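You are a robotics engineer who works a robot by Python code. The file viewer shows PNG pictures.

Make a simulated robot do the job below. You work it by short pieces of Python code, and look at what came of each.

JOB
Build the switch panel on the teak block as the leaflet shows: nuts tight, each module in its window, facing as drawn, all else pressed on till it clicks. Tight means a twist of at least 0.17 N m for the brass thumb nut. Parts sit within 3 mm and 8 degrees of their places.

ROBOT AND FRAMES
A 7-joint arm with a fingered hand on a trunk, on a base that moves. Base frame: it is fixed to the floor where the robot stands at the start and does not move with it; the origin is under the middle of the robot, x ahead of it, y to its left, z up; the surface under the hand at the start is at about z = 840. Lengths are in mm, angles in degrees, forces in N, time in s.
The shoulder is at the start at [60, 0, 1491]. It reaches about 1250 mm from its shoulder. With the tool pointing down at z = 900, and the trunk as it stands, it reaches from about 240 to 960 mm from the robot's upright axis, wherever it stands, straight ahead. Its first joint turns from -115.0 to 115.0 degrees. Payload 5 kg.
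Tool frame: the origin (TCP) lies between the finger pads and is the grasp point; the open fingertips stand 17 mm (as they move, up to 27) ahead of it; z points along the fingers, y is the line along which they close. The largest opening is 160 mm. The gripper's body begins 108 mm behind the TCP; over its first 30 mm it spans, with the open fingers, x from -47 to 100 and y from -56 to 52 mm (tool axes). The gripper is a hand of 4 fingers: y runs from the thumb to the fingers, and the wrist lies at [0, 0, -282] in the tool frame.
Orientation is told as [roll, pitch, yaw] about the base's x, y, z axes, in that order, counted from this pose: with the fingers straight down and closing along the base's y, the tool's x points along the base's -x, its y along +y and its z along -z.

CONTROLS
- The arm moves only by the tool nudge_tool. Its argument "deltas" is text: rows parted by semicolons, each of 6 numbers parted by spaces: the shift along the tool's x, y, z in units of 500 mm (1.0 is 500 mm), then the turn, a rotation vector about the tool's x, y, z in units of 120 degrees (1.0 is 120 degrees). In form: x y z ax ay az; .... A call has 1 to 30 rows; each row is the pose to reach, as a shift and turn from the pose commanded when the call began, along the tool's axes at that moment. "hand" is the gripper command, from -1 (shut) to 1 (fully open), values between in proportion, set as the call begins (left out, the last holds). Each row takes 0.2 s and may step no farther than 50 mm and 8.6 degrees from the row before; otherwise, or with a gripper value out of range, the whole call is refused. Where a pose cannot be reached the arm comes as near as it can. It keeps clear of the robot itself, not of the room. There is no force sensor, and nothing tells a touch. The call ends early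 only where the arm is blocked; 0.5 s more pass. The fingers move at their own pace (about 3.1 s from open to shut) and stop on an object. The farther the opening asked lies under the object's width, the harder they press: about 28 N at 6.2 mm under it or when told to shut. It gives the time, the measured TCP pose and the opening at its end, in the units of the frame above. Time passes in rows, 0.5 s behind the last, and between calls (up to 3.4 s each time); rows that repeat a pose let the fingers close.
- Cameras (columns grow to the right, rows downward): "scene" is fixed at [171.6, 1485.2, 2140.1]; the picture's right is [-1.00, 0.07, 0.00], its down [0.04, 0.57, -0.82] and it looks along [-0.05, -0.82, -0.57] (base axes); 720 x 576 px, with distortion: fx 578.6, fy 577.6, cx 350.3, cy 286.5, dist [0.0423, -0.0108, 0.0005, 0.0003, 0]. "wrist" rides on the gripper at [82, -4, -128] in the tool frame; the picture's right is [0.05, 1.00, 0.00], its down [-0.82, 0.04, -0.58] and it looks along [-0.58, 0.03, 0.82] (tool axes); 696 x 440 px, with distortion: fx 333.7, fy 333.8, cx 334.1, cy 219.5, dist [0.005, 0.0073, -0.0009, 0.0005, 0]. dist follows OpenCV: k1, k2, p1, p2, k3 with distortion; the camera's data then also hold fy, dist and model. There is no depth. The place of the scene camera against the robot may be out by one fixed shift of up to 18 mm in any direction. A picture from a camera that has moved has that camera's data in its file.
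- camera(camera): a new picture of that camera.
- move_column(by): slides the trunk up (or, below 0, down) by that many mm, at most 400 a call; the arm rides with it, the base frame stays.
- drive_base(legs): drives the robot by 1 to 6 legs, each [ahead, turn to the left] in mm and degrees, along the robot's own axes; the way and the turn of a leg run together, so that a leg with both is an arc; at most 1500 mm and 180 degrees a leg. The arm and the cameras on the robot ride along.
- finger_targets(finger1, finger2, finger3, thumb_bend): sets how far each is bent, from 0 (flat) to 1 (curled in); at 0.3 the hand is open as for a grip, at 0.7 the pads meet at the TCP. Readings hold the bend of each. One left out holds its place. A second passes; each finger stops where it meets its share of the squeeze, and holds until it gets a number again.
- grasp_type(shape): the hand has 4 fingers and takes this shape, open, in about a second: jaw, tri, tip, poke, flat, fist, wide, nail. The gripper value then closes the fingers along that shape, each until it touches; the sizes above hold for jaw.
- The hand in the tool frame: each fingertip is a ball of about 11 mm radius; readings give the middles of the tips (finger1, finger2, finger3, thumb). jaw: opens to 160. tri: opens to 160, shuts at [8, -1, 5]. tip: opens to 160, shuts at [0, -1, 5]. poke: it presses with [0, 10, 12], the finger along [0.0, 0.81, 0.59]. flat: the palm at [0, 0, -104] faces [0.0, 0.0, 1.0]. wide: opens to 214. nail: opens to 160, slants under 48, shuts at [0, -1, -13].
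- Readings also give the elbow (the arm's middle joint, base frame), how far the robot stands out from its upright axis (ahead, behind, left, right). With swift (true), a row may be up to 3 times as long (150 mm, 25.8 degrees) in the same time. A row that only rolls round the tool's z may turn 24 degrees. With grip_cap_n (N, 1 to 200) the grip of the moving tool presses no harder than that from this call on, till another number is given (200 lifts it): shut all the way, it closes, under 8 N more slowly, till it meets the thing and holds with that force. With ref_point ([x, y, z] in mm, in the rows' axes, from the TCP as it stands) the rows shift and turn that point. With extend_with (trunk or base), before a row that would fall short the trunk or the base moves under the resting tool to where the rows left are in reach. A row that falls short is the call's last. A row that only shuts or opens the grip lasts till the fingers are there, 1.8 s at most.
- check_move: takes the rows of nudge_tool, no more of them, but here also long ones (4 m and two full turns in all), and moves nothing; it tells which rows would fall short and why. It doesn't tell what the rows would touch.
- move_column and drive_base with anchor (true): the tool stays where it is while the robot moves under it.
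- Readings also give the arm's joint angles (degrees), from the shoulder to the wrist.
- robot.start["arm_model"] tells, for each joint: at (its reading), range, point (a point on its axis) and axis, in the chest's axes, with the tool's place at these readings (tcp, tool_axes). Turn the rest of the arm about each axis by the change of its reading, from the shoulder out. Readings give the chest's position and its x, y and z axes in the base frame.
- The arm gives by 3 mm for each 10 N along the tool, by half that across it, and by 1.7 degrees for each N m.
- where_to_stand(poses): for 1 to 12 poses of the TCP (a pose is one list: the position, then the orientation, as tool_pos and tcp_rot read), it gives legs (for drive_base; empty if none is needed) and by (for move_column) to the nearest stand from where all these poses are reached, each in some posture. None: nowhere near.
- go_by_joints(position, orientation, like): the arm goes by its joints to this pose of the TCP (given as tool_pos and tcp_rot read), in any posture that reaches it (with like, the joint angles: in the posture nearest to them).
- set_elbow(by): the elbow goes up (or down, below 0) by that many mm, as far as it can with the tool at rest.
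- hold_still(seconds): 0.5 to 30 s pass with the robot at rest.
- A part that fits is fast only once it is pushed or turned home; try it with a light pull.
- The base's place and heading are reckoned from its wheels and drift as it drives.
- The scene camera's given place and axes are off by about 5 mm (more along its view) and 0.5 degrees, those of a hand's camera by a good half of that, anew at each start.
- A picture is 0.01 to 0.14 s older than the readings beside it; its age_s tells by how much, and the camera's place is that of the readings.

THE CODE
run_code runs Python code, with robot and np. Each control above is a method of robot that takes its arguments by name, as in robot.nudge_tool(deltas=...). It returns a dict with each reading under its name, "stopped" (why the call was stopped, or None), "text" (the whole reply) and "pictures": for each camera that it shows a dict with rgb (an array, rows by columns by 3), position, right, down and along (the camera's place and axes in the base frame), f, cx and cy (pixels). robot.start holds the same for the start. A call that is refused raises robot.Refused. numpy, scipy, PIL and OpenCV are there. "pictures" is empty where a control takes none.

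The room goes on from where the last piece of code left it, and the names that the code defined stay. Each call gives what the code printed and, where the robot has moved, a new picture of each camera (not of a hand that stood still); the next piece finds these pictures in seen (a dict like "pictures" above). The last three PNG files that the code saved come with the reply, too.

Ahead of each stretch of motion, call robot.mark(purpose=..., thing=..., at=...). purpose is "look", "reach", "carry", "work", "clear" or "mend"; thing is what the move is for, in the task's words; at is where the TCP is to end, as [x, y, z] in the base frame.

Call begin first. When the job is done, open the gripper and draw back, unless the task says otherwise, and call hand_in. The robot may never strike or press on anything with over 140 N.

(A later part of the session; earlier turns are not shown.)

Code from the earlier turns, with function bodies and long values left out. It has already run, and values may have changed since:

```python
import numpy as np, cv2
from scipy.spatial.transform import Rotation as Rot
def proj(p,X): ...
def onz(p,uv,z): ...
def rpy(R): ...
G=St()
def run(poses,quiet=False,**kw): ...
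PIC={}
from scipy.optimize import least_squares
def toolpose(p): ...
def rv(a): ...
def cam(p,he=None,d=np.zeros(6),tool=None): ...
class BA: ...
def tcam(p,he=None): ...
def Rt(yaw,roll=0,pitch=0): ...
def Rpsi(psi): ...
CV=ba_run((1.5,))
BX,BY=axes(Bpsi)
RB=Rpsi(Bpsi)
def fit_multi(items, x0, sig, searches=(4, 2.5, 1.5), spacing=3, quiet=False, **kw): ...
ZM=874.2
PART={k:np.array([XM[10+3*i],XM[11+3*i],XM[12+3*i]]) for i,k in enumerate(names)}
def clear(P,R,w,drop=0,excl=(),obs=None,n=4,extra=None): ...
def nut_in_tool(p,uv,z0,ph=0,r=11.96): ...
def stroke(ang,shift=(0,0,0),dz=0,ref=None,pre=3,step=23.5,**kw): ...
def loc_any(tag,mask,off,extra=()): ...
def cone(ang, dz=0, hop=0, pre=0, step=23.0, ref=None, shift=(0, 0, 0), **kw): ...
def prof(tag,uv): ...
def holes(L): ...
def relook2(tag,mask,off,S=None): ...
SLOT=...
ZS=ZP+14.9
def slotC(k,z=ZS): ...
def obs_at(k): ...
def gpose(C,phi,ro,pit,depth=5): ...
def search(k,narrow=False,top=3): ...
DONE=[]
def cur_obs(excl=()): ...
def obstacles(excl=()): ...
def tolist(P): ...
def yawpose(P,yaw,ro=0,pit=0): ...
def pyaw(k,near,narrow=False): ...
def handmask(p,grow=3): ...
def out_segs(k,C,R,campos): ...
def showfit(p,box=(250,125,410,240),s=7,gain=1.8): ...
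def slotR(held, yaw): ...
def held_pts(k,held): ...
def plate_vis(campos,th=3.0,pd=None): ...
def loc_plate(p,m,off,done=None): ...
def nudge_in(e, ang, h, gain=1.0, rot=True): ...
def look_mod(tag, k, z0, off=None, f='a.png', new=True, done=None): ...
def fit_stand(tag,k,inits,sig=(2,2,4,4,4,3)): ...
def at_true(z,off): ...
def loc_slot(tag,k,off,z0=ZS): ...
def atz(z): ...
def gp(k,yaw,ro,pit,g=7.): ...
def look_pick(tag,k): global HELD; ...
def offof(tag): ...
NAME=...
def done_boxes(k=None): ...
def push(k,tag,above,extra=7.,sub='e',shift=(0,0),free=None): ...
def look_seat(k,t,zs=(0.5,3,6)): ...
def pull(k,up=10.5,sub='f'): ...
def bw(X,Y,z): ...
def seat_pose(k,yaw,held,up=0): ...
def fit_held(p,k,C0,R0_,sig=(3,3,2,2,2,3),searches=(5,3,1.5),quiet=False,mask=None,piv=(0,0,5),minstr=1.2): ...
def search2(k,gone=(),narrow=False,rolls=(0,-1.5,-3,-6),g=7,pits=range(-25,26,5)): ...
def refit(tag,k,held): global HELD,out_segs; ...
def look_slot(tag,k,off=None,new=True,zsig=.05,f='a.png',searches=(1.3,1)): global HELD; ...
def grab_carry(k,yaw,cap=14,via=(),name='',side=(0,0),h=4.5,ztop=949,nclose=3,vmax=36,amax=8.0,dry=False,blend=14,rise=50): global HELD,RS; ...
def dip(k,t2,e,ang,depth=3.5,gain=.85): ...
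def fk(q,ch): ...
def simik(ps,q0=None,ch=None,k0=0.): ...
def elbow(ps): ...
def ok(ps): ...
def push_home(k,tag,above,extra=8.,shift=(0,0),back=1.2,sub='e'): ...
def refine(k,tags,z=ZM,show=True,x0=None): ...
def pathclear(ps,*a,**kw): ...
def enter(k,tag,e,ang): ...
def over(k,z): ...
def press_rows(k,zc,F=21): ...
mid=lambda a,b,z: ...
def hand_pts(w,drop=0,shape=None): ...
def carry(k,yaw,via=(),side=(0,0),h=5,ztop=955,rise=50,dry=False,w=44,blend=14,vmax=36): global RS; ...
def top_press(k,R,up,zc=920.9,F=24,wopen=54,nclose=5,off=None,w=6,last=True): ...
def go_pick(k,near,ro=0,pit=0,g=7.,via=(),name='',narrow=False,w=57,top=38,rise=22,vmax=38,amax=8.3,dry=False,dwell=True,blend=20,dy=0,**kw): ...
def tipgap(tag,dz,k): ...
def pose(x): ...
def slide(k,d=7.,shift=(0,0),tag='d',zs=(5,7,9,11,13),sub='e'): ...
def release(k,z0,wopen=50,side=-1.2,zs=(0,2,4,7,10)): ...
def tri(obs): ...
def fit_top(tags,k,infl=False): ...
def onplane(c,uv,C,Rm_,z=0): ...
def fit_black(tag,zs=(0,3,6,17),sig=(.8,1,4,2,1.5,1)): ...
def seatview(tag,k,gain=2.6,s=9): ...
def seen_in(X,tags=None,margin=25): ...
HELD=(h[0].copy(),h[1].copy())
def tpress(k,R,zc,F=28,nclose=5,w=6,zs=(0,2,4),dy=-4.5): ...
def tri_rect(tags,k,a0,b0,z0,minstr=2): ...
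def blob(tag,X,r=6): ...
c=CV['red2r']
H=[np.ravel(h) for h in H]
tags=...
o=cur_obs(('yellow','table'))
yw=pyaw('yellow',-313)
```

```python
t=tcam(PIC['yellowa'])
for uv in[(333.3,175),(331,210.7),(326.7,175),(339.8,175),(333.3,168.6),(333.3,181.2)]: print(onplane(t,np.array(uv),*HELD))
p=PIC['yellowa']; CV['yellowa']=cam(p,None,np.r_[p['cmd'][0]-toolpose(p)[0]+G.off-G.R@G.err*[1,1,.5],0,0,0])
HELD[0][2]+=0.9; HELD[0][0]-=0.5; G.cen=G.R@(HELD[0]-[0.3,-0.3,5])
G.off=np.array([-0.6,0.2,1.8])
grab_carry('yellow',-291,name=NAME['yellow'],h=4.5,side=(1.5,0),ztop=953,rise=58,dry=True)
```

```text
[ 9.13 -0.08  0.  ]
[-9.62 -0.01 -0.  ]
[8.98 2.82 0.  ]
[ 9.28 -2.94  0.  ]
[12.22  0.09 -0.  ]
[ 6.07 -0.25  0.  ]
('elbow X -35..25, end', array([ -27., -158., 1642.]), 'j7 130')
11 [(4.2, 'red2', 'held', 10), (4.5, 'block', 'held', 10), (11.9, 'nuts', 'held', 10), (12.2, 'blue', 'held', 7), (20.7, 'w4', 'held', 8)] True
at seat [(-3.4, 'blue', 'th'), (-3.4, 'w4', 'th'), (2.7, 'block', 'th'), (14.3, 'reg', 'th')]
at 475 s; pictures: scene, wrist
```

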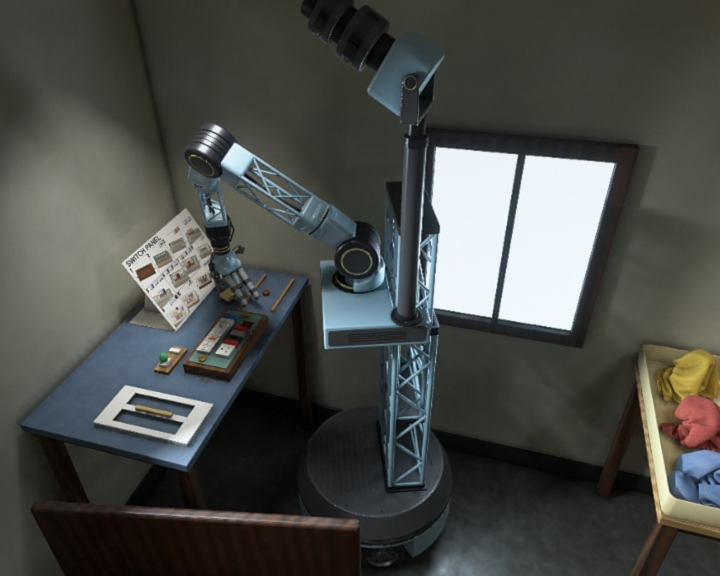

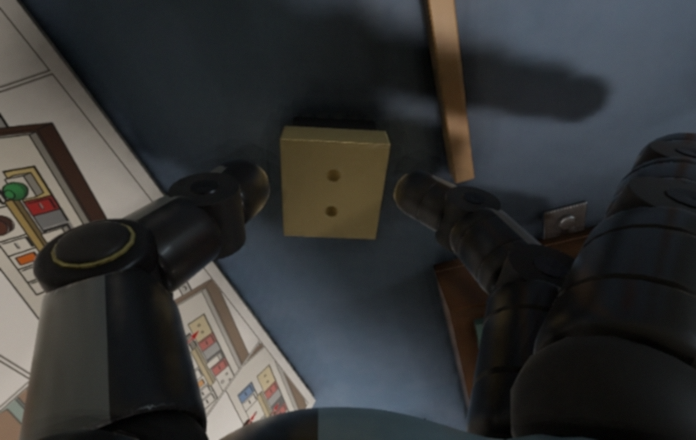

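```python
c,e,ang=grab_carry('yellow',-291,name=NAME['yellow'],h=4.5,side=(1.5,0),ztop=953,rise=58)
```

```text
('elbow X -35..25, end', array([ -27., -158., 1642.]), 'j7 130')
11 [(4.2, 'red2', 'held', 10), (4.5, 'block', 'held', 10), (11.9, 'nuts', 'held', 10), (12.2, 'blue', 'held', 7), (20.7, 'w4', 'held', 8)] True
t=478.6 pos [439.1, -124.2, 928.7] rot [0.1, 0.5, 68.9] w 41.8 err [-1.   1.8  1.6] aerr [ 0.1 -0.1 -0.1] stopped None
[[30.5, 95.4, 3.6], [0.3, 30.7, 5.9], [-30.2, 95.0, 4.7], [0.7, -33.2, 4.2]]
in grip [1.63 0.55 6.15] expected [0.3 0.2 7. ] turned [-1.03  0.08 -0.03] sd [0.05 0.03 0.1  0.25 0.13 0.09]
yellowb held [1.62 0.57 6.14] (0.30) | bottom vs window [ 3.15 -1.44  6.25] tilt [-0.83 -0.05 -0.26] | true-cmd [-1.23  0.1   2.68] med 0.06 n 204
at 479 s; pictures: scene, wrist, b.png, a.png
```

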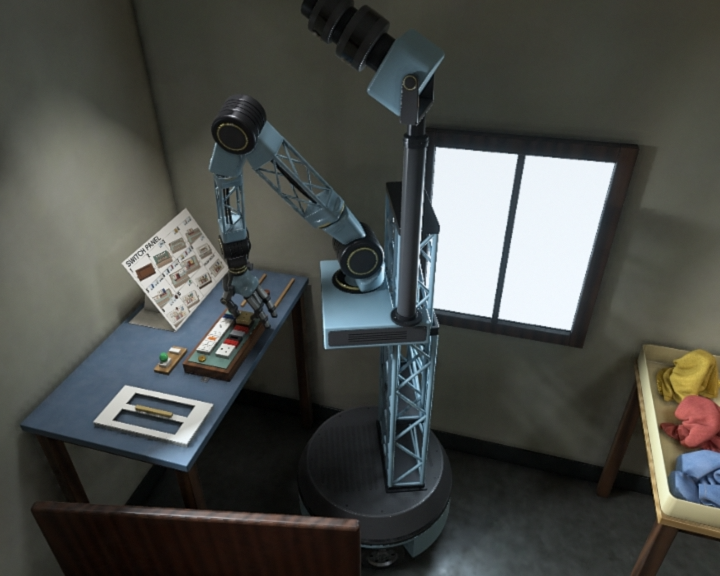

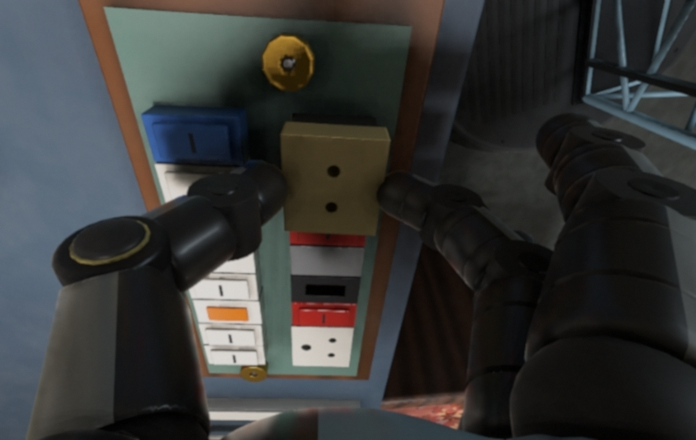

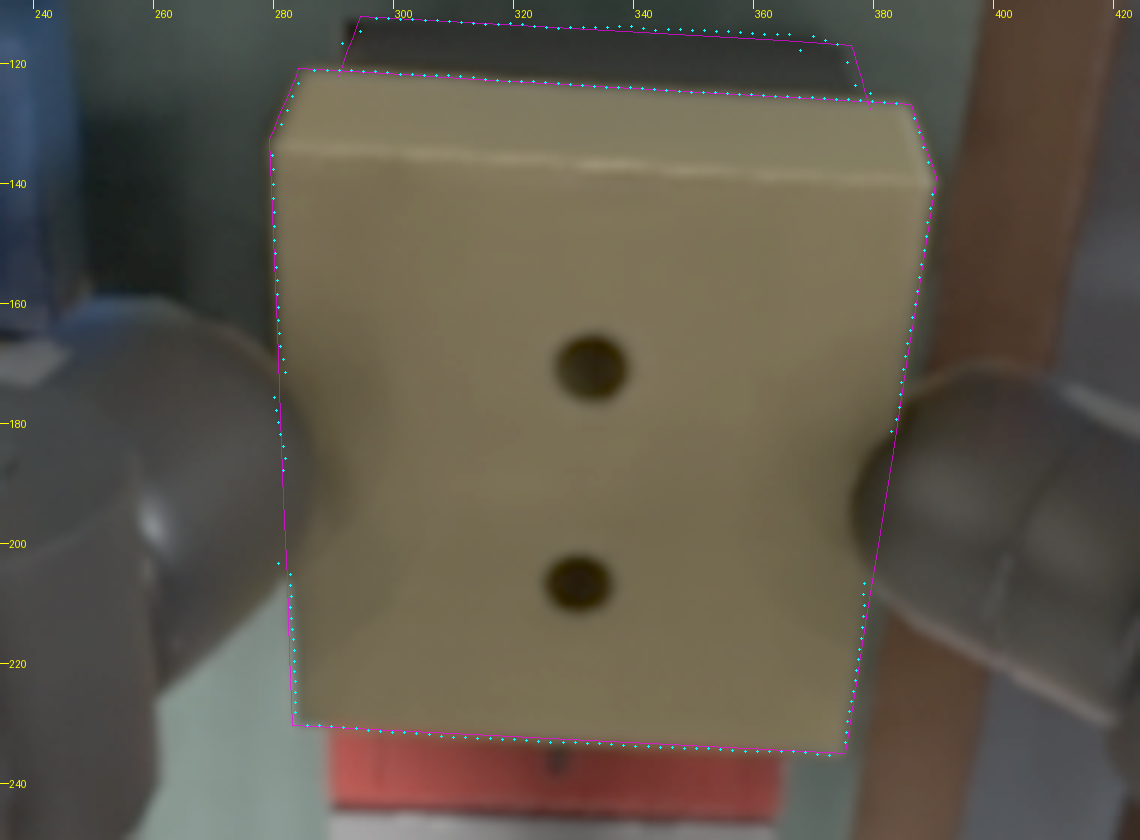

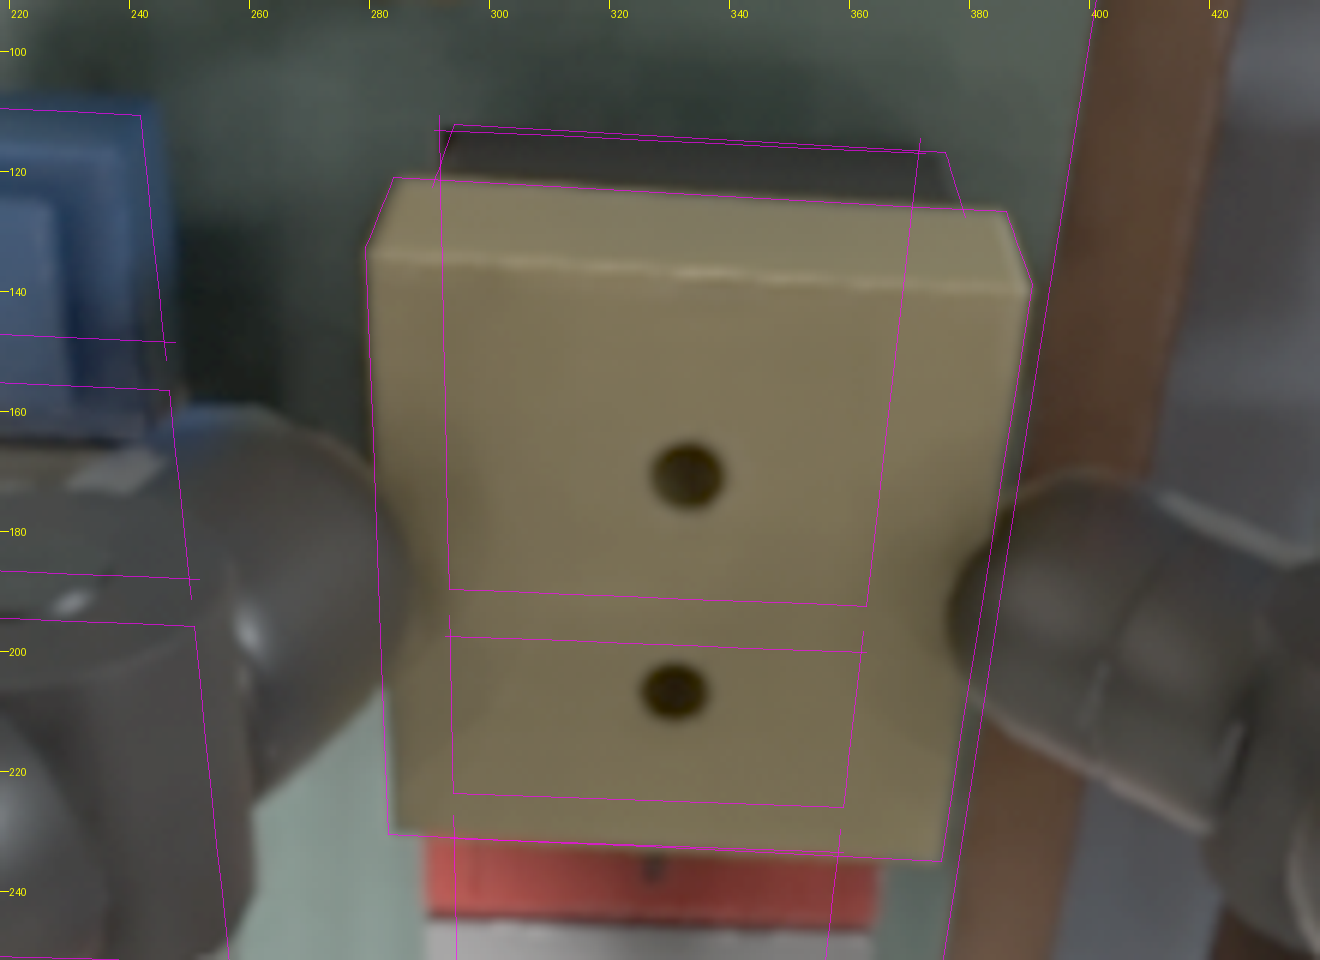

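```python
p=PIC['yellowb']
h=fit_held(p,'yellow',np.array([1.2,.5,6.9]),G.exp[1],sig=(1,1,.05,.1,1.0,1),searches=(3,2,1.3),quiet=True,mask=handmask(p,1)); print(h[0],Rot.from_matrix(h[1]@G.exp[1].T).as_rotvec(degrees=True))
HELD=(h[0].copy(),h[1].copy())
c,e,ang=look_slot('yellowb','yellow',new=False,zsig=.02)
x=enter('yellow','yellowb',e,ang); print(x)
```

```text
[1.34 0.68 6.83] [ 0.01  0.42 -0.01]
yellowb held [1.34 0.67 6.82] (0.23) | bottom vs window [ 3.05 -1.06  5.58] tilt [-0.02 -0.34 -0.24] | true-cmd [-1.23  0.1   2.68] med 0.06 n 206
yellowc held [1.45 0.6  6.75] (0.19) | bottom vs window [ 0.52 -0.18  2.31] tilt [-0.73  0.74  0.21] | true-cmd [-0.98 -0.32  3.12] med 0.07 n 201
yellowd true [ 441.87 -123.88  920.08] true-cmd [-0.14 -0.09  2.56] med 0.06
bottom if unshifted [-0.39  0.62 -4.05]
yellowd yellow offset [0.33 1.  ] above seat 16.35 tilt [-1.18  0.6  -0.02] sd [0.05 0.03 0.12 0.27 0.28 0.1 ]
give [-0.52  0.7  -0.55]
[  0.33   1.   913.75  -1.18   0.6   -0.02]
at 480 s; pictures: scene, wrist, a.png
```

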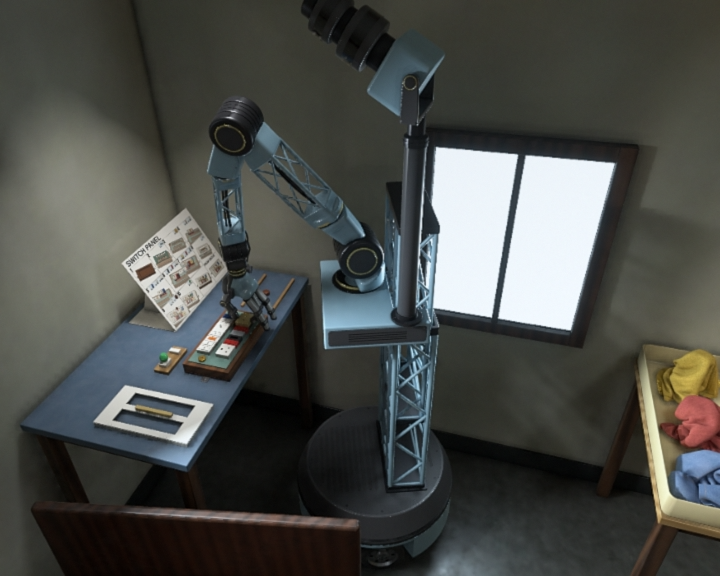

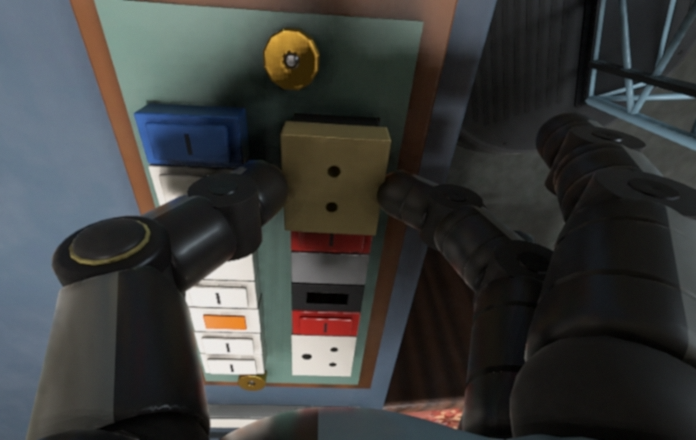

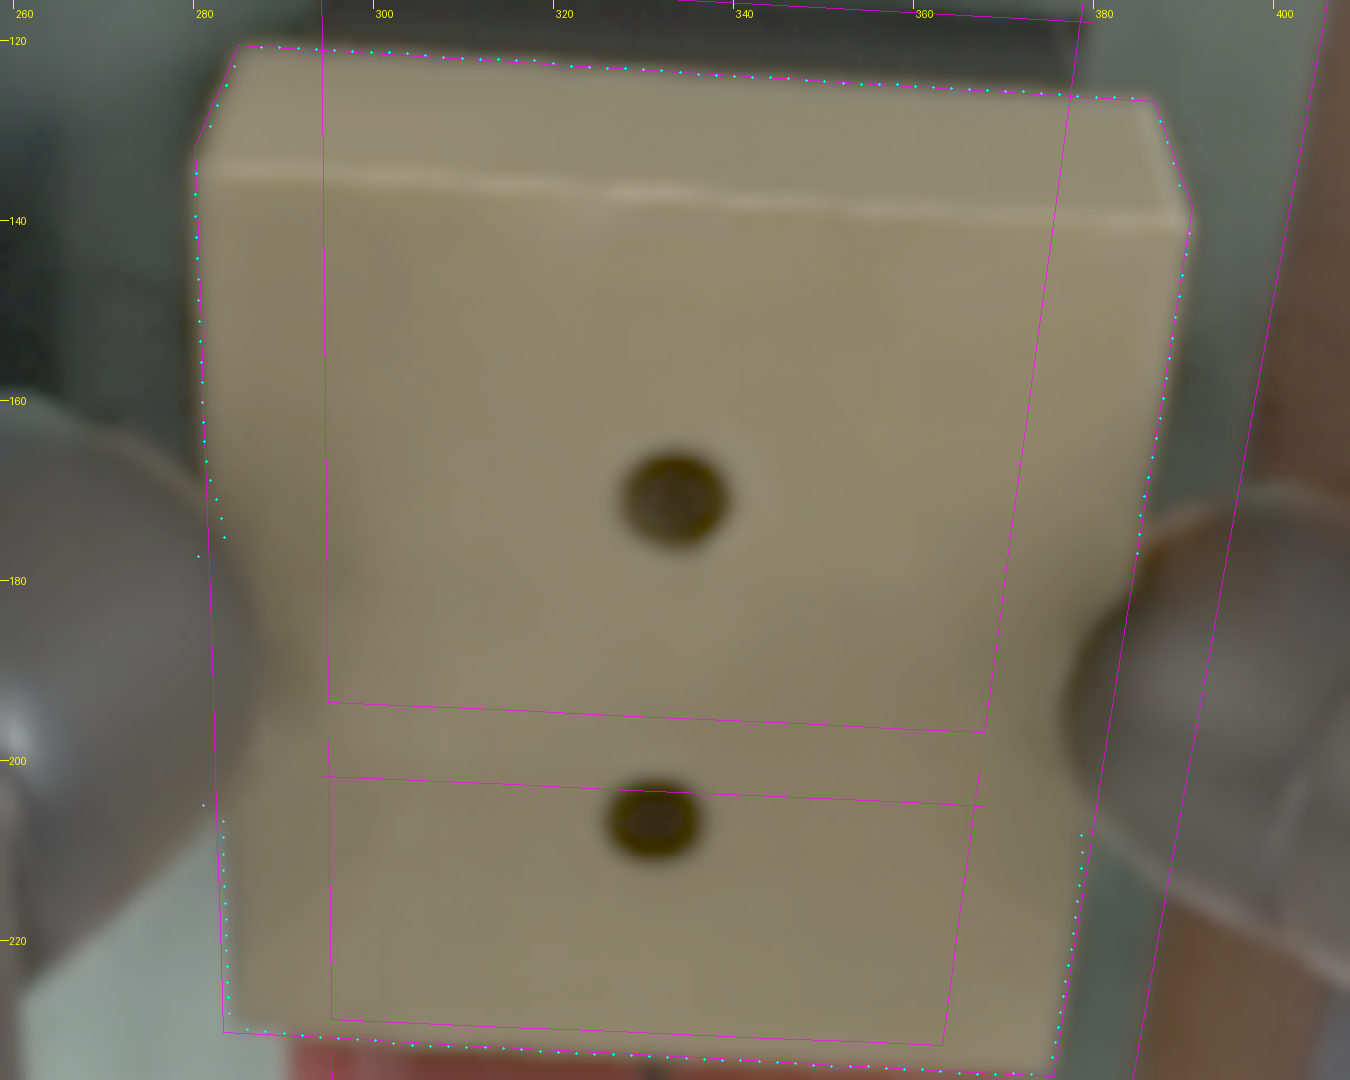

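```python
print(tipgap('yellowd',12,'yellow'))
slide('yellow',13.0,shift=(0.4,-0.7),tag='d',zs=(2,4,6))
print(tipgap('yellowe',0,'yellow')); c=CV['yellowe']; Pt,Rl=c['T']; print('top if unshifted',RB.T@(Pt+Rl@HELD[0]-slotC('yellow',ZS)))
```

```text
[(np.float64(78.9), 'red2'), (np.float64(15.0), 'red2'), (np.float64(59.6), 'red2'), (np.float64(-1.2), 'w4')]
t=481.2 pos [440.7, -122.4, 906.4] rot [0.0, 0.5, 69.2] w 42.0 err [-0.5  1.5  1.9] aerr [-0.2 -0.1  0. ] stopped None
[[30.5, 95.4, 3.6], [0.3, 30.7, 5.9], [-30.2, 95.0, 4.7], [0.4, -31.8, 3.8]]
yellowe true [ 440.81 -123.88  907.4 ] true-cmd [-0.41  0.03  2.89] med 0.07
force about 1 N
yellowe yellow offset [ 0.6  -0.01] above seat 3.84 tilt [-0.58  0.37  0.06] sd [0.05 0.03 0.12 0.25 0.26 0.1 ]
[(np.float64(79.9), 'red2'), (np.float64(15.5), 'red2'), (np.float64(60.5), 'red2'), (np.float64(0.8), 'w4')]
top if unshifted [0.4  0.13 3.27]
at 481 s; pictures: scene, wrist, a.png
```

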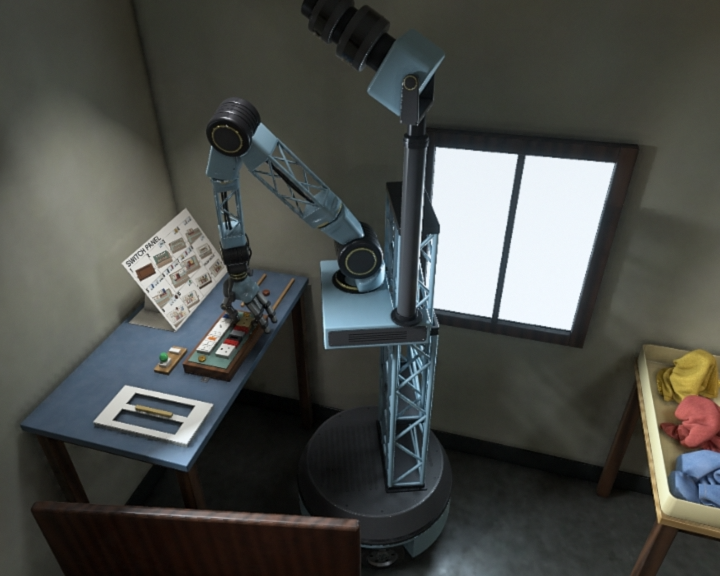

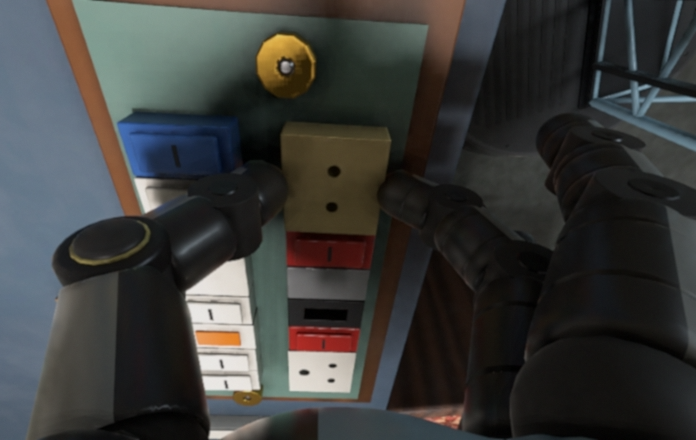

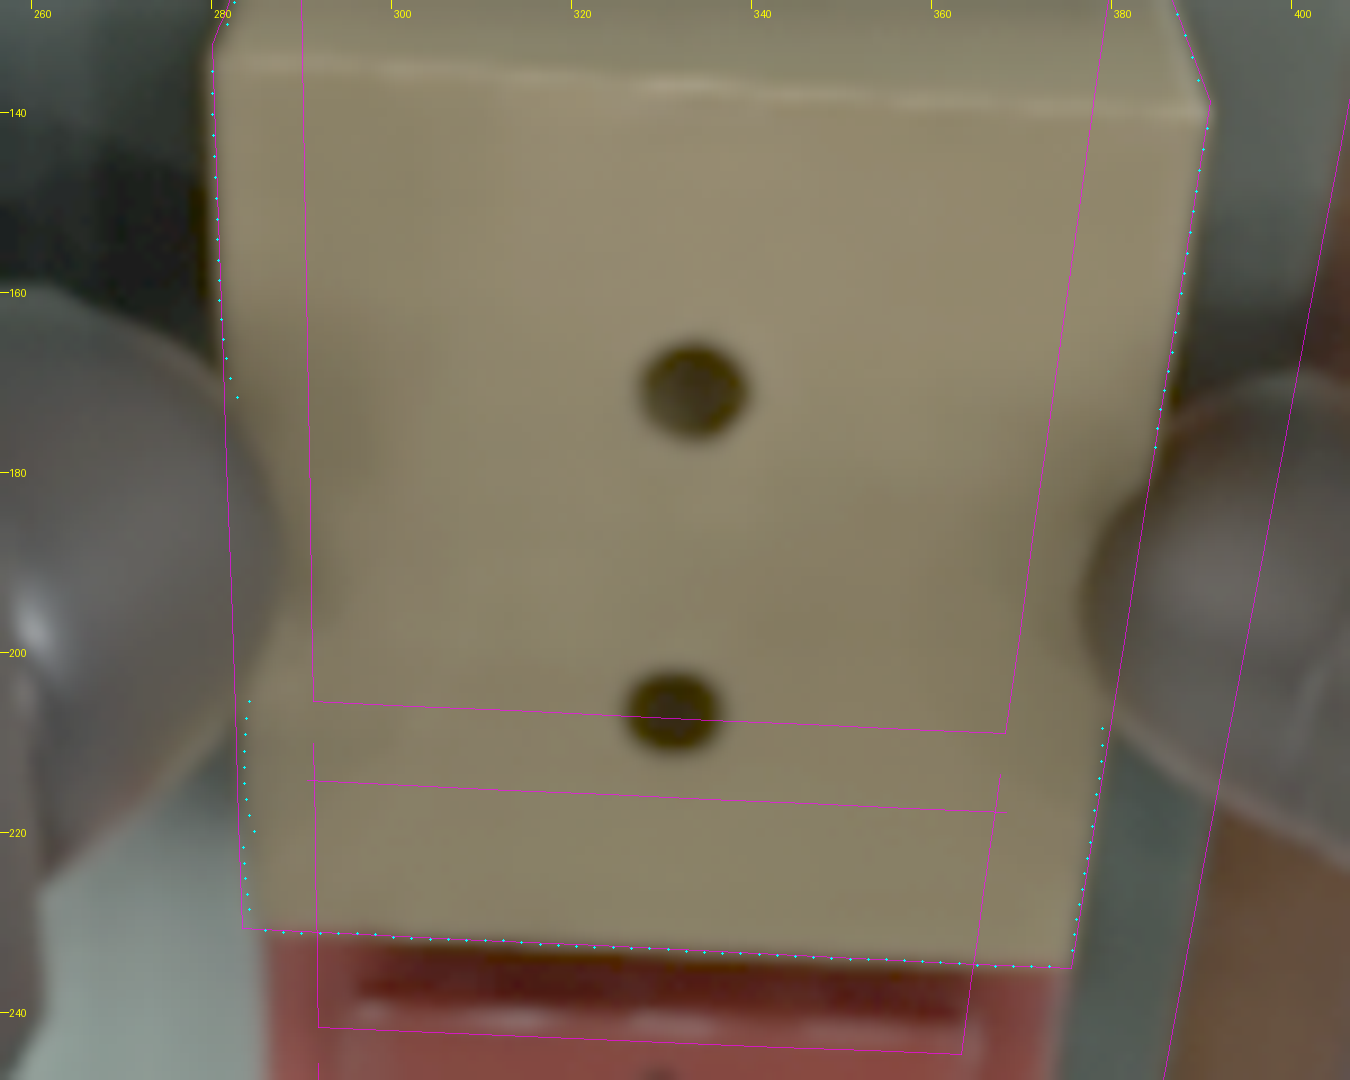

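```python
G.free=2.6
r=run([(G.P-[0,0,2.4]-0.3*BY,G.R)]); print(r['fingertips'])
t,x=look_seat('yellow','yellowf',zs=(0,2,4))
if x[2]-ZS<4 and abs(x[3])<3: x=release('yellow',927,wopen=50,side=-1.5)
```

```text
t=481.7 pos [441.1, -122.6, 906.2] rot [0.0, 0.4, 69.3] w 42.2 err [0.2 1.2 4.1] aerr [-0.1 -0.1  0.1] stopped None
[[30.5, 95.4, 3.6], [0.3, 30.7, 5.9], [-30.2, 95.0, 4.7], [0.4, -31.8, 3.8]]
yellowf true [ 440.62 -124.41  906.57] true-cmd [-0.31 -0.61  4.45] med 0.07
force about 6 N
yellowf yellow offset [ 1.09 -0.13] above seat 3.19 tilt [-0.82  1.22  0.18] sd [0.05 0.03 0.12 0.27 0.27 0.1 ]
yellowr true [ 438.85 -122.8   927.33] true-cmd [-0.68  0.47  2.13] med 0.06
yellowr yellow offset [ 1.   -0.05] above seat 2.00 tilt [-0.48  0.88  0.21] sd [0.07 0.03 0.12 0.32 0.37 0.09]
at 483 s; pictures: scene, wrist, a.png
```

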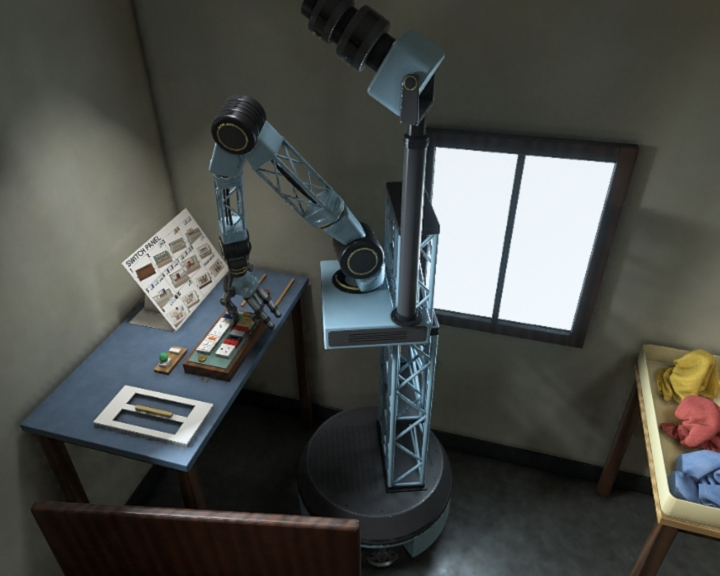

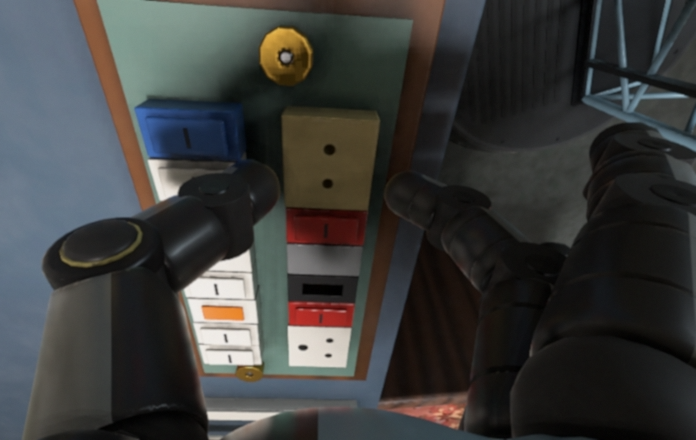

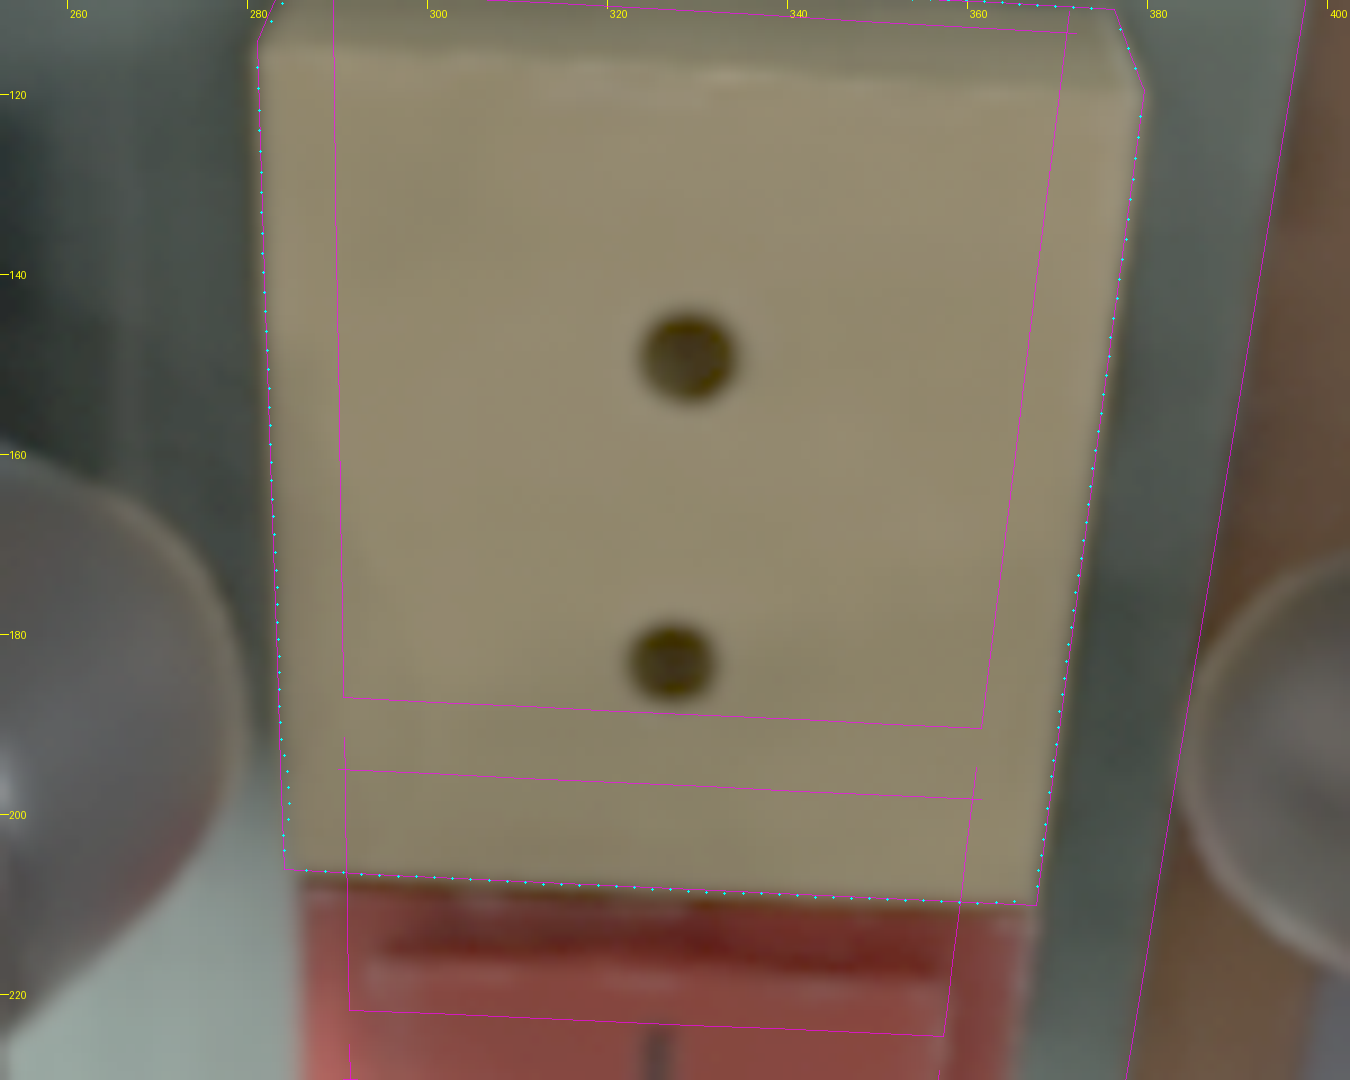

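```python
x=tpress('yellow',Rt(-291),916.5,F=31,dy=-4.5)
```

```text
t=485.5 pos [438.1, -123.3, 917.0] rot [-1.1, -0.2, 68.8] w 6.7 err [ 1.4  0.4 13.2] aerr [-0.2 -1.1 -0.2] stopped None
[[29.5, 125.2, -15.3], [0.8, 9.3, 5.3], [-29.9, 124.5, -14.7], [-0.2, -12.8, 2.1]]
yellowt true [ 438.24 -124.09  917.15] true-cmd [ 1.59 -0.41 13.31] med 0.09
force about 37 N
yellowt yellow offset [ 1.08 -0.06] above seat 1.74 tilt [-0.74  0.92  0.21] sd [0.07 0.04 0.13 0.57 0.35 0.2 ]
at 485 s; pictures: scene, wrist, a.png, b.png
```

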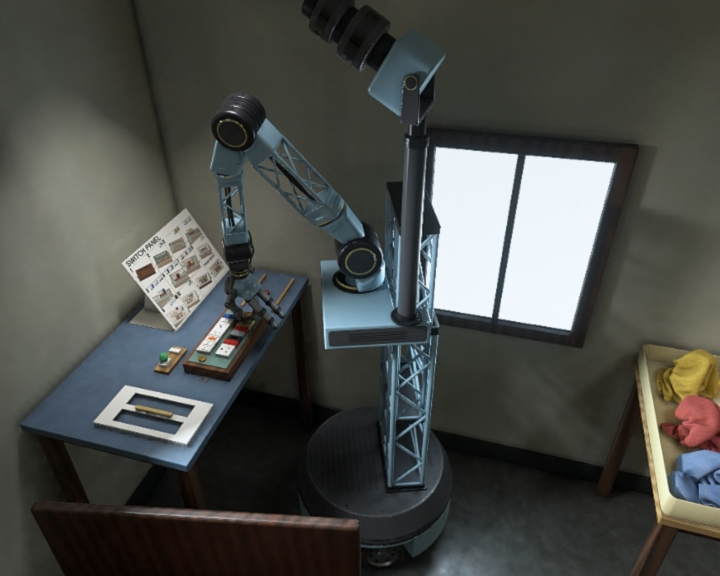

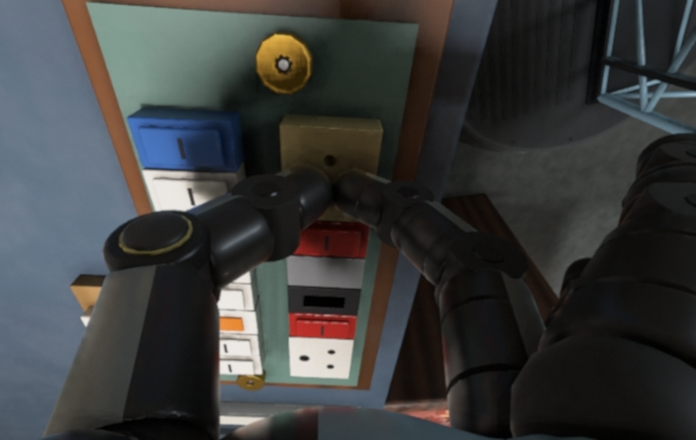

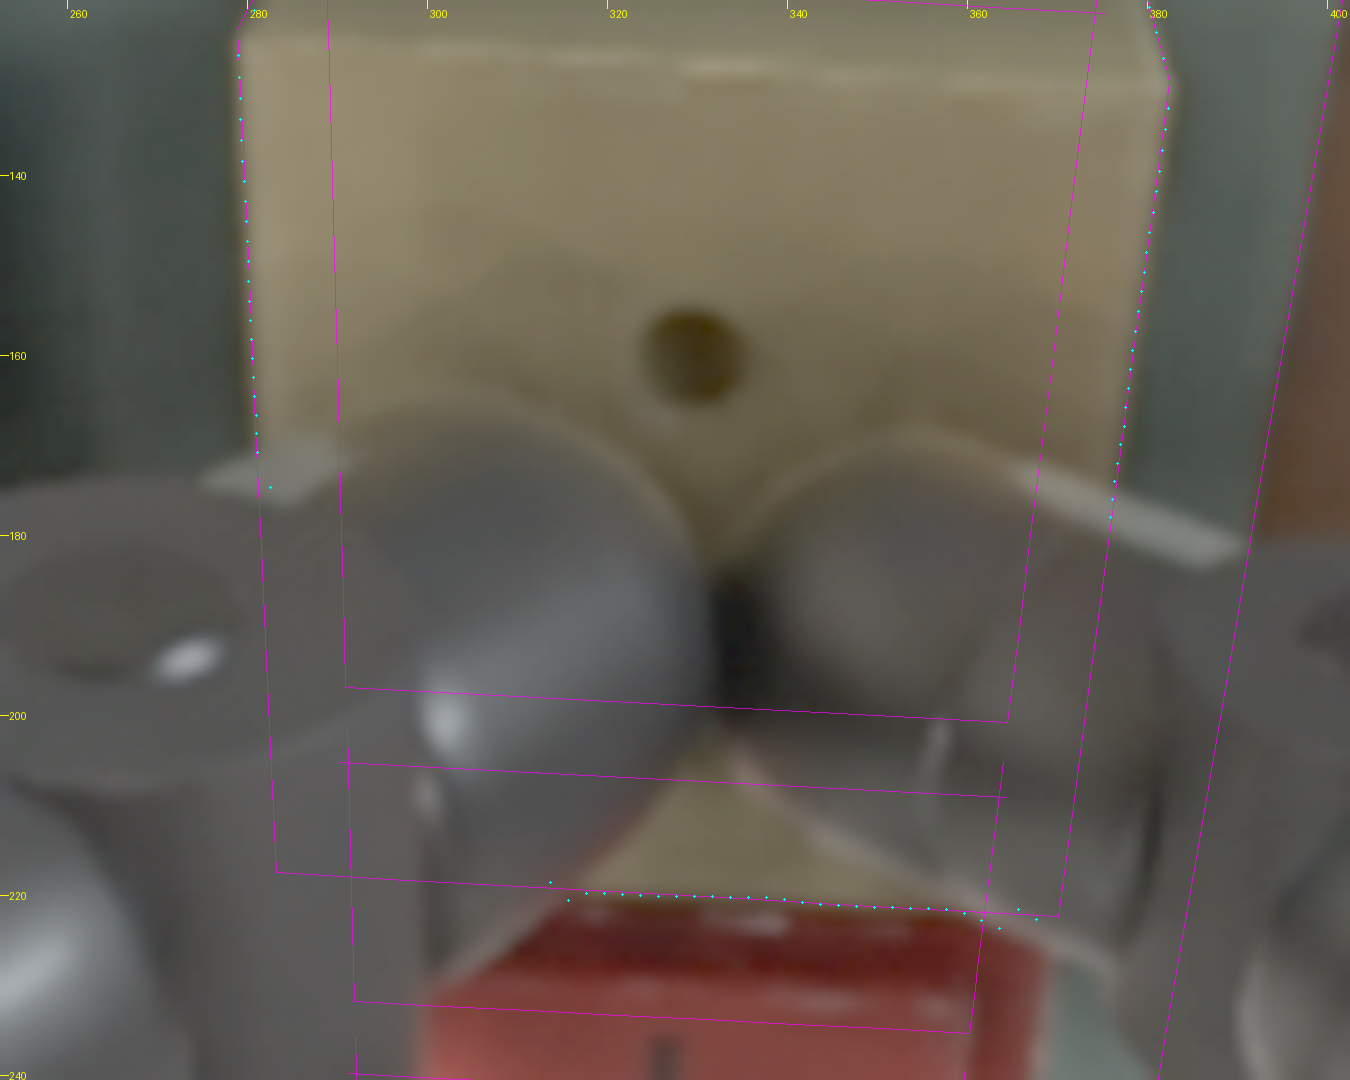

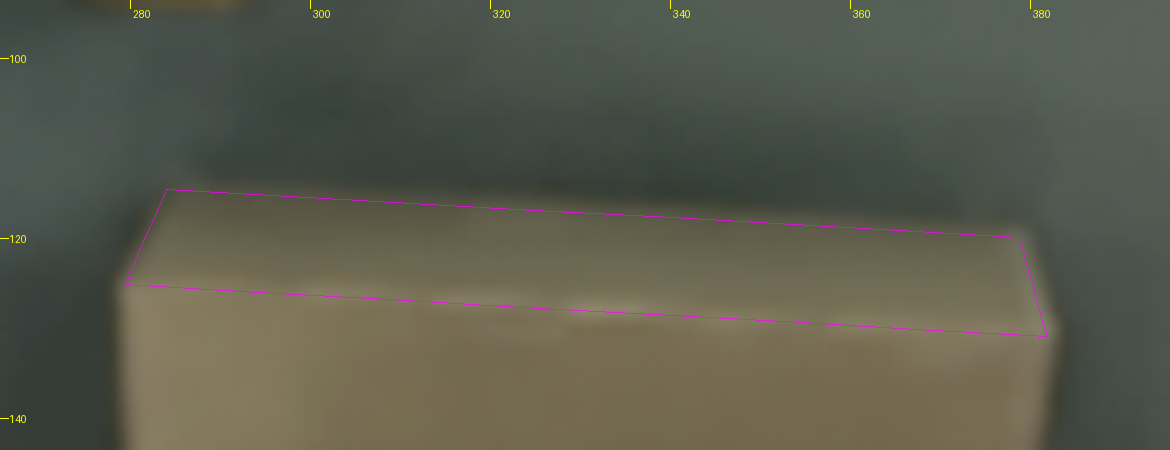

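```python
for t in [t for t in PIC if t.startswith(('reg','pin3','blue','yellow','w4','red1'))]:
    if t in CV and 'T' in CV[t]:
        k_=[n for n in SLOT if t.startswith(n)][0]; Pt,Rl=CV[t]['T']
        print(t,np.round(RB.T@(Pt-slotC(k_,ZS)),1),'off z %.1f'%offof(t)[2],np.round(rpy(Rl),1),PIC[t]['tips'][1],PIC[t]['tips'][3])
```

```text
blueb [ 0.6 -0.4 29.9] off z -2.1 [ 1.9 -0.1 68.2] [ 0.6 31.6  6.3] [ -0.3 -32.7   4.1]
bluec [ 0.1  2.7 29.8] off z -0.7 [ 2.4 -0.3 69.2] [ 0.6 31.6  6.3] [ -0.3 -32.7   4.1]
blued [ 0.4  1.  24.6] off z -0.1 [ 2.6 -0.4 69.2] [ 0.6 31.6  6.3] [ -0.3 -32.7   4.1]
bluee [1.  1.4 5.6] off z 4.5 [ 2.3 -0.4 69.2] [ 0.6 31.6  6.3] [ -0.3 -32.7   4.1]
bluef [0.9 1.1 9.1] off z -3.0 [ 2.5 -0.4 69.2] [ 0.6 31.6  6.3] [ -0.1 -32.7   4. ]
blueg [ 0.7  1.1 10.8] off z -3.5 [ 2.6 -0.3 69.2] [ 0.6 31.6  6.3] [ -0.1 -32.7   4. ]
blueh [ 1.   1.5 29.9] off z -1.4 [ 2.5 -0.3 69.2] [ 0.6 31.6  6.3] [  0.4 -31.7   4.2]
bluei [ 1.   1.3 11.9] off z 1.1 [ 2.6 -0.4 69.2] [ 0.6 31.6  6.3] [  0.4 -31.7   4.2]
bluej [0.9 2.3 3.6] off z 10.3 [ 2.1 -0.3 69.2] [ 0.  32.2  5.4] [ -0.4 -30.    2.2]
bluek [1.  1.  6.4] off z -4.2 [ 2.4 -0.4 69.2] [ 0.1 30.5  6.1] [ -0.5 -31.3   2.8]
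bluel [1.1 1.  9.1] off z -3.8 [ 2.4 -0.3 69.2] [ 0.1 30.5  6.1] [ -0.4 -31.4   4.4]
bluem [0.3 1.3 5.3] off z -2.9 [ 2.7 -0.3 69.2] [ 0.1 30.5  6.1] [  0.1 -32.7   3.3]
w4b [-1.5 -1.6 33.6] off z 1.0 [ 0.2  4.4 69.4] [ 0.4 30.3  5.7] [  0.4 -33.    3.9]
w4c [-1.1 -0.4 28.3] off z 1.7 [ 0.7  4.5 70. ] [ 0.4 30.3  5.7] [  0.4 -33.    3.9]
w4d [-2.   0.6 22.2] off z 1.3 [ 0.7  4.6 70. ] [ 0.4 30.3  5.7] [  0.4 -33.    3.9]
w4e [-1.2  0.5  6.7] off z 0.7 [ 0.6  4.6 70. ] [ 0.8 30.5  4.8] [ -0.4 -32.2   3.4]
regb [-0.5 -1.4 46.8] off z 1.1 [   0.    -0.4 -111.1] [ 1.  30.3  5.8] [ -0.7 -33.2   3.4]
regc [ 0.4  0.2 29.4] off z 1.0 [  -0.6   -0.  -110.6] [ 1.  30.3  5.8] [ -0.7 -33.2   3.4]
regd [-1.  -0.8 25. ] off z 1.8 [  -0.6   -0.  -110.6] [ 1.  30.3  5.8] [ -0.7 -33.2   3.4]
rege [-0.2  0.4  8.5] off z 0.5 [  -0.7    0.  -110.6] [ 1.  30.3  5.8] [ -0.7 -33.2   3.4]
red1b [ -0.4 -13.1  34.2] off z -0.0 [   5.5   -0.2 -110.5] [ 0.1 41.9  9.9] [ -0.4 -23.5   4.5]
red1c [ -1.4 -11.7  29.9] off z 0.1 [   5.7   -0.7 -110.5] [ 0.1 41.9  9.9] [ -0.4 -23.5   4.5]
red1d [ -1.  -11.9  25.1] off z 0.8 [   5.6   -0.7 -110.5] [ 0.1 41.9  9.9] [ -0.4 -23.5   4.5]
red1e [ -1.2 -12.   19.5] off z 2.7 [   5.7   -0.7 -110.5] [ 0.1 41.9  9.9] [ -0.1 -22.    4.8]
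red1t [-0.8  4.8 21.1] off z 6.4 [   0.7    0.4 -111. ] [-0.7 14.3  6.5] [-0.1 -8.3  0. ]
pin3b [-1.7  0.7 32.9] off z 0.5 [ 1.1 -0.4 69.2] [ 0.8 31.   6.6] [  0.2 -32.8   4.6]
pin3c [-0.3  1.1 29. ] off z 0.6 [ 2.8  0.5 69.6] [ 0.8 31.   6.6] [  0.2 -32.8   4.6]
pin3d [-0.3  0.9 23.6] off z 0.5 [ 2.7  0.5 69.5] [ 0.8 31.   6.6] [  0.2 -32.8   4.6]
pin3e [-0.3  0.9 13.5] off z 1.0 [ 2.8  0.6 69.5] [ 0.8 31.   6.6] [  0.2 -32.8   4.6]
pin3t [ 0.2  2.  19.9] off z 10.7 [-0.6 -0.3 69.3] [-0.1 10.7  5.4] [  0.1 -13.1   1.5]
pin3u [ 0.6  1.  41.9] off z 0.6 [   0.1    0.1 -110.9] [ 0. 41.  6.] [  0.1 -42.3   4.1]
pin3v [-0.1  2.3 65. ] off z 0.4 [ 0.1 -0.  84.7] [ 0. 41.  6.] [ -0.6 -42.9   4.4]
pin3w [ -0.2 -16.1  18.6] off z 1.2 [-25.4   0.2  69.6] [-0.1 38.5  6. ] [  0.5 -40.1   4.1]
pin3f [-0.4  0.8 10.8] off z 1.9 [ 2.7  0.6 69.5] [ 0.8 31.   6.6] [  0.2 -32.8   4.6]
pin3g [0.4 1.2 8.2] off z 8.2 [ 2.2  0.5 69.5] [ 0.8 31.   6.6] [ -0.2 -31.8   3.5]
pin3h [0.3 0.9 9.9] off z -1.3 [ 2.8  0.6 69.5] [ 0.2 29.7  5.8] [ -1.2 -32.7   4.2]
pin3r [-0.5 -1.5 28.5] off z 1.4 [ 2.8  0.5 69.5] [ 0.  35.4  5.6] [  0.6 -36.9   3.7]
yellowa [172.6 153.7 -17.4] off z 1.1 [ 0.   0.1 46.8] [ 0.3 38.8  6.4] [  0.  -40.8   4.5]
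yellowb [ 1.5 -0.3 32.4] off z 2.7 [ 0.3  0.5 68.7] [ 0.3 30.7  5.9] [  0.7 -33.2   4.2]
yellowc [-0.5  0.9 29. ] off z 3.1 [ 0.2  0.5 69.2] [ 0.3 30.7  5.9] [  0.7 -33.2   4.2]
yellowd [-1.5  1.7 22.7] off z 2.6 [ 0.3  0.5 69.1] [ 0.3 30.7  5.9] [  0.7 -33.2   4.2]
yellowe [-1.1  0.7 10. ] off z 2.9 [ 0.2  0.5 69.2] [ 0.3 30.7  5.9] [  0.4 -31.8   3.8]
yellowf [-0.6  0.8  9.2] off z 4.5 [ 0.1  0.4 69.2] [ 0.3 30.7  5.9] [  0.4 -31.8   3.8]
yellowr [-1.4 -1.5 29.9] off z 2.1 [ 0.3  0.4 69.2] [ 0.4 34.7  5.8] [  0.  -37.2   4.7]
yellowt [-0.  -1.6 19.8] off z 13.3 [-1.1 -0.2 68.7] [0.8 9.3 5.3] [ -0.2 -12.8   2.1]
at 485 s; pictures: none, as the robot has not moved
```

```python
for t in('pin3e','pin3f','pin3g','pin3h','pin3r','pin3t'):
    x=fit_stand(t,'pin3',[[0,0,ZS+z,0,0,0] for z in(0,2,4,6)],sig=(.6,1,4,2,1,1)); Pt,Rl=CV[t]['T']; print('     TCP above top %.2f'%(Pt[2]-x[2]),' cmd z %.2f'%(PIC[t]['cmd'][0][2]-ZS))
for t in('bluee','bluef','blueg','bluei','bluej','bluek','bluel','bluem'):
    x=fit_stand(t,'blue',[[0,0,ZS+z,0,0,0] for z in(0,2,4,6)],sig=(.6,1,4,2,1,1)); Pt,Rl=CV[t]['T']; print('     TCP above top %.2f'%(Pt[2]-x[2]),' cmd z %.2f'%(PIC[t]['cmd'][0][2]-ZS), 'off %.1f'%offof(t)[2])
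```

```text
pin3e pin3 offset [-0.29 -0.18] above seat 6.21 tilt [-0.23 -1.43  0.13] sd [0.14 0.03 0.13 0.24 0.36 0.08]
     TCP above top 7.28  cmd z 12.53
pin3f pin3 offset [-0.34 -0.28] above seat 3.54 tilt [-0.08 -1.54  0.1 ] sd [0.15 0.03 0.13 0.24 0.37 0.08]
     TCP above top 7.28  cmd z 8.93
pin3g pin3 offset [0.38 0.08] above seat 2.08 tilt [-0.28 -0.62  0.12] sd [0.16 0.03 0.14 0.25 0.38 0.08]
     TCP above top 6.10  cmd z -0.07
pin3h pin3 offset [0.42 0.09] above seat 2.21 tilt [ 0.04 -0.62  0.07] sd [0.17 0.03 0.14 0.25 0.39 0.09]
     TCP above top 7.72  cmd z 11.20
pin3r pin3 offset [0.29 0.08] above seat 2.16 tilt [-0.39 -0.61  0.11] sd [0.17 0.03 0.15 0.31 0.48 0.09]
     TCP above top 26.34  cmd z 27.10
pin3t pin3 offset [ 0.1  -0.09] above seat 1.83 tilt [-0.79 -0.83  0.41] sd [0.25 0.06 0.19 0.62 0.55 0.24]
     TCP above top 18.05  cmd z 9.17
bluee blue offset [-0.03 -0.49] above seat -0.58 tilt [0.17 0.14 0.39] sd [0.16 0.06 0.16 0.45 0.8  0.24]
     TCP above top 6.18  cmd z 1.09 off 4.5
bluef blue offset [-0.1  -0.33] above seat 0.87 tilt [-0.15 -0.17  0.75] sd [0.16 0.06 0.16 0.47 0.81 0.26]
     TCP above top 8.22  cmd z 12.09 off -3.0
blueg blue offset [-0.48 -0.42] above seat 2.08 tilt [0.58 1.27 0.18] sd [0.17 0.05 0.17 0.47 0.77 0.25]
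     TCP above top 8.71  cmd z 14.29 off -3.5
bluei blue offset [-0.03 -0.08] above seat 4.95 tilt [0.05 0.2  0.12] sd [0.16 0.06 0.16 0.45 0.8  0.24]
     TCP above top 6.92  cmd z 10.79 off 1.1
bluej blue offset [ 0.08 -0.51] above seat -0.37 tilt [0.43 0.57 0.24] sd [0.15 0.05 0.16 0.43 0.79 0.23]
     TCP above top 3.95  cmd z -6.71 off 10.3
bluek blue offset [-0.05 -0.6 ] above seat -0.64 tilt [1.02 0.73 0.05] sd [0.17 0.06 0.17 0.47 0.79 0.25]
     TCP above top 7.04  cmd z 10.60 off -4.2
bluel blue offset [-0.02 -0.5 ] above seat 1.75 tilt [0.84 0.77 0.34] sd [0.17 0.06 0.17 0.47 0.79 0.25]
     TCP above top 7.39  cmd z 12.90 off -3.8
bluem blue offset [-0.72 -0.54] above seat -1.35 tilt [ 0.92  0.7  -0.03] sd [0.16 0.05 0.16 0.44 0.78 0.23]
     TCP above top 6.62  cmd z 8.20 off -2.9
at 485 s; pictures: a.png
```

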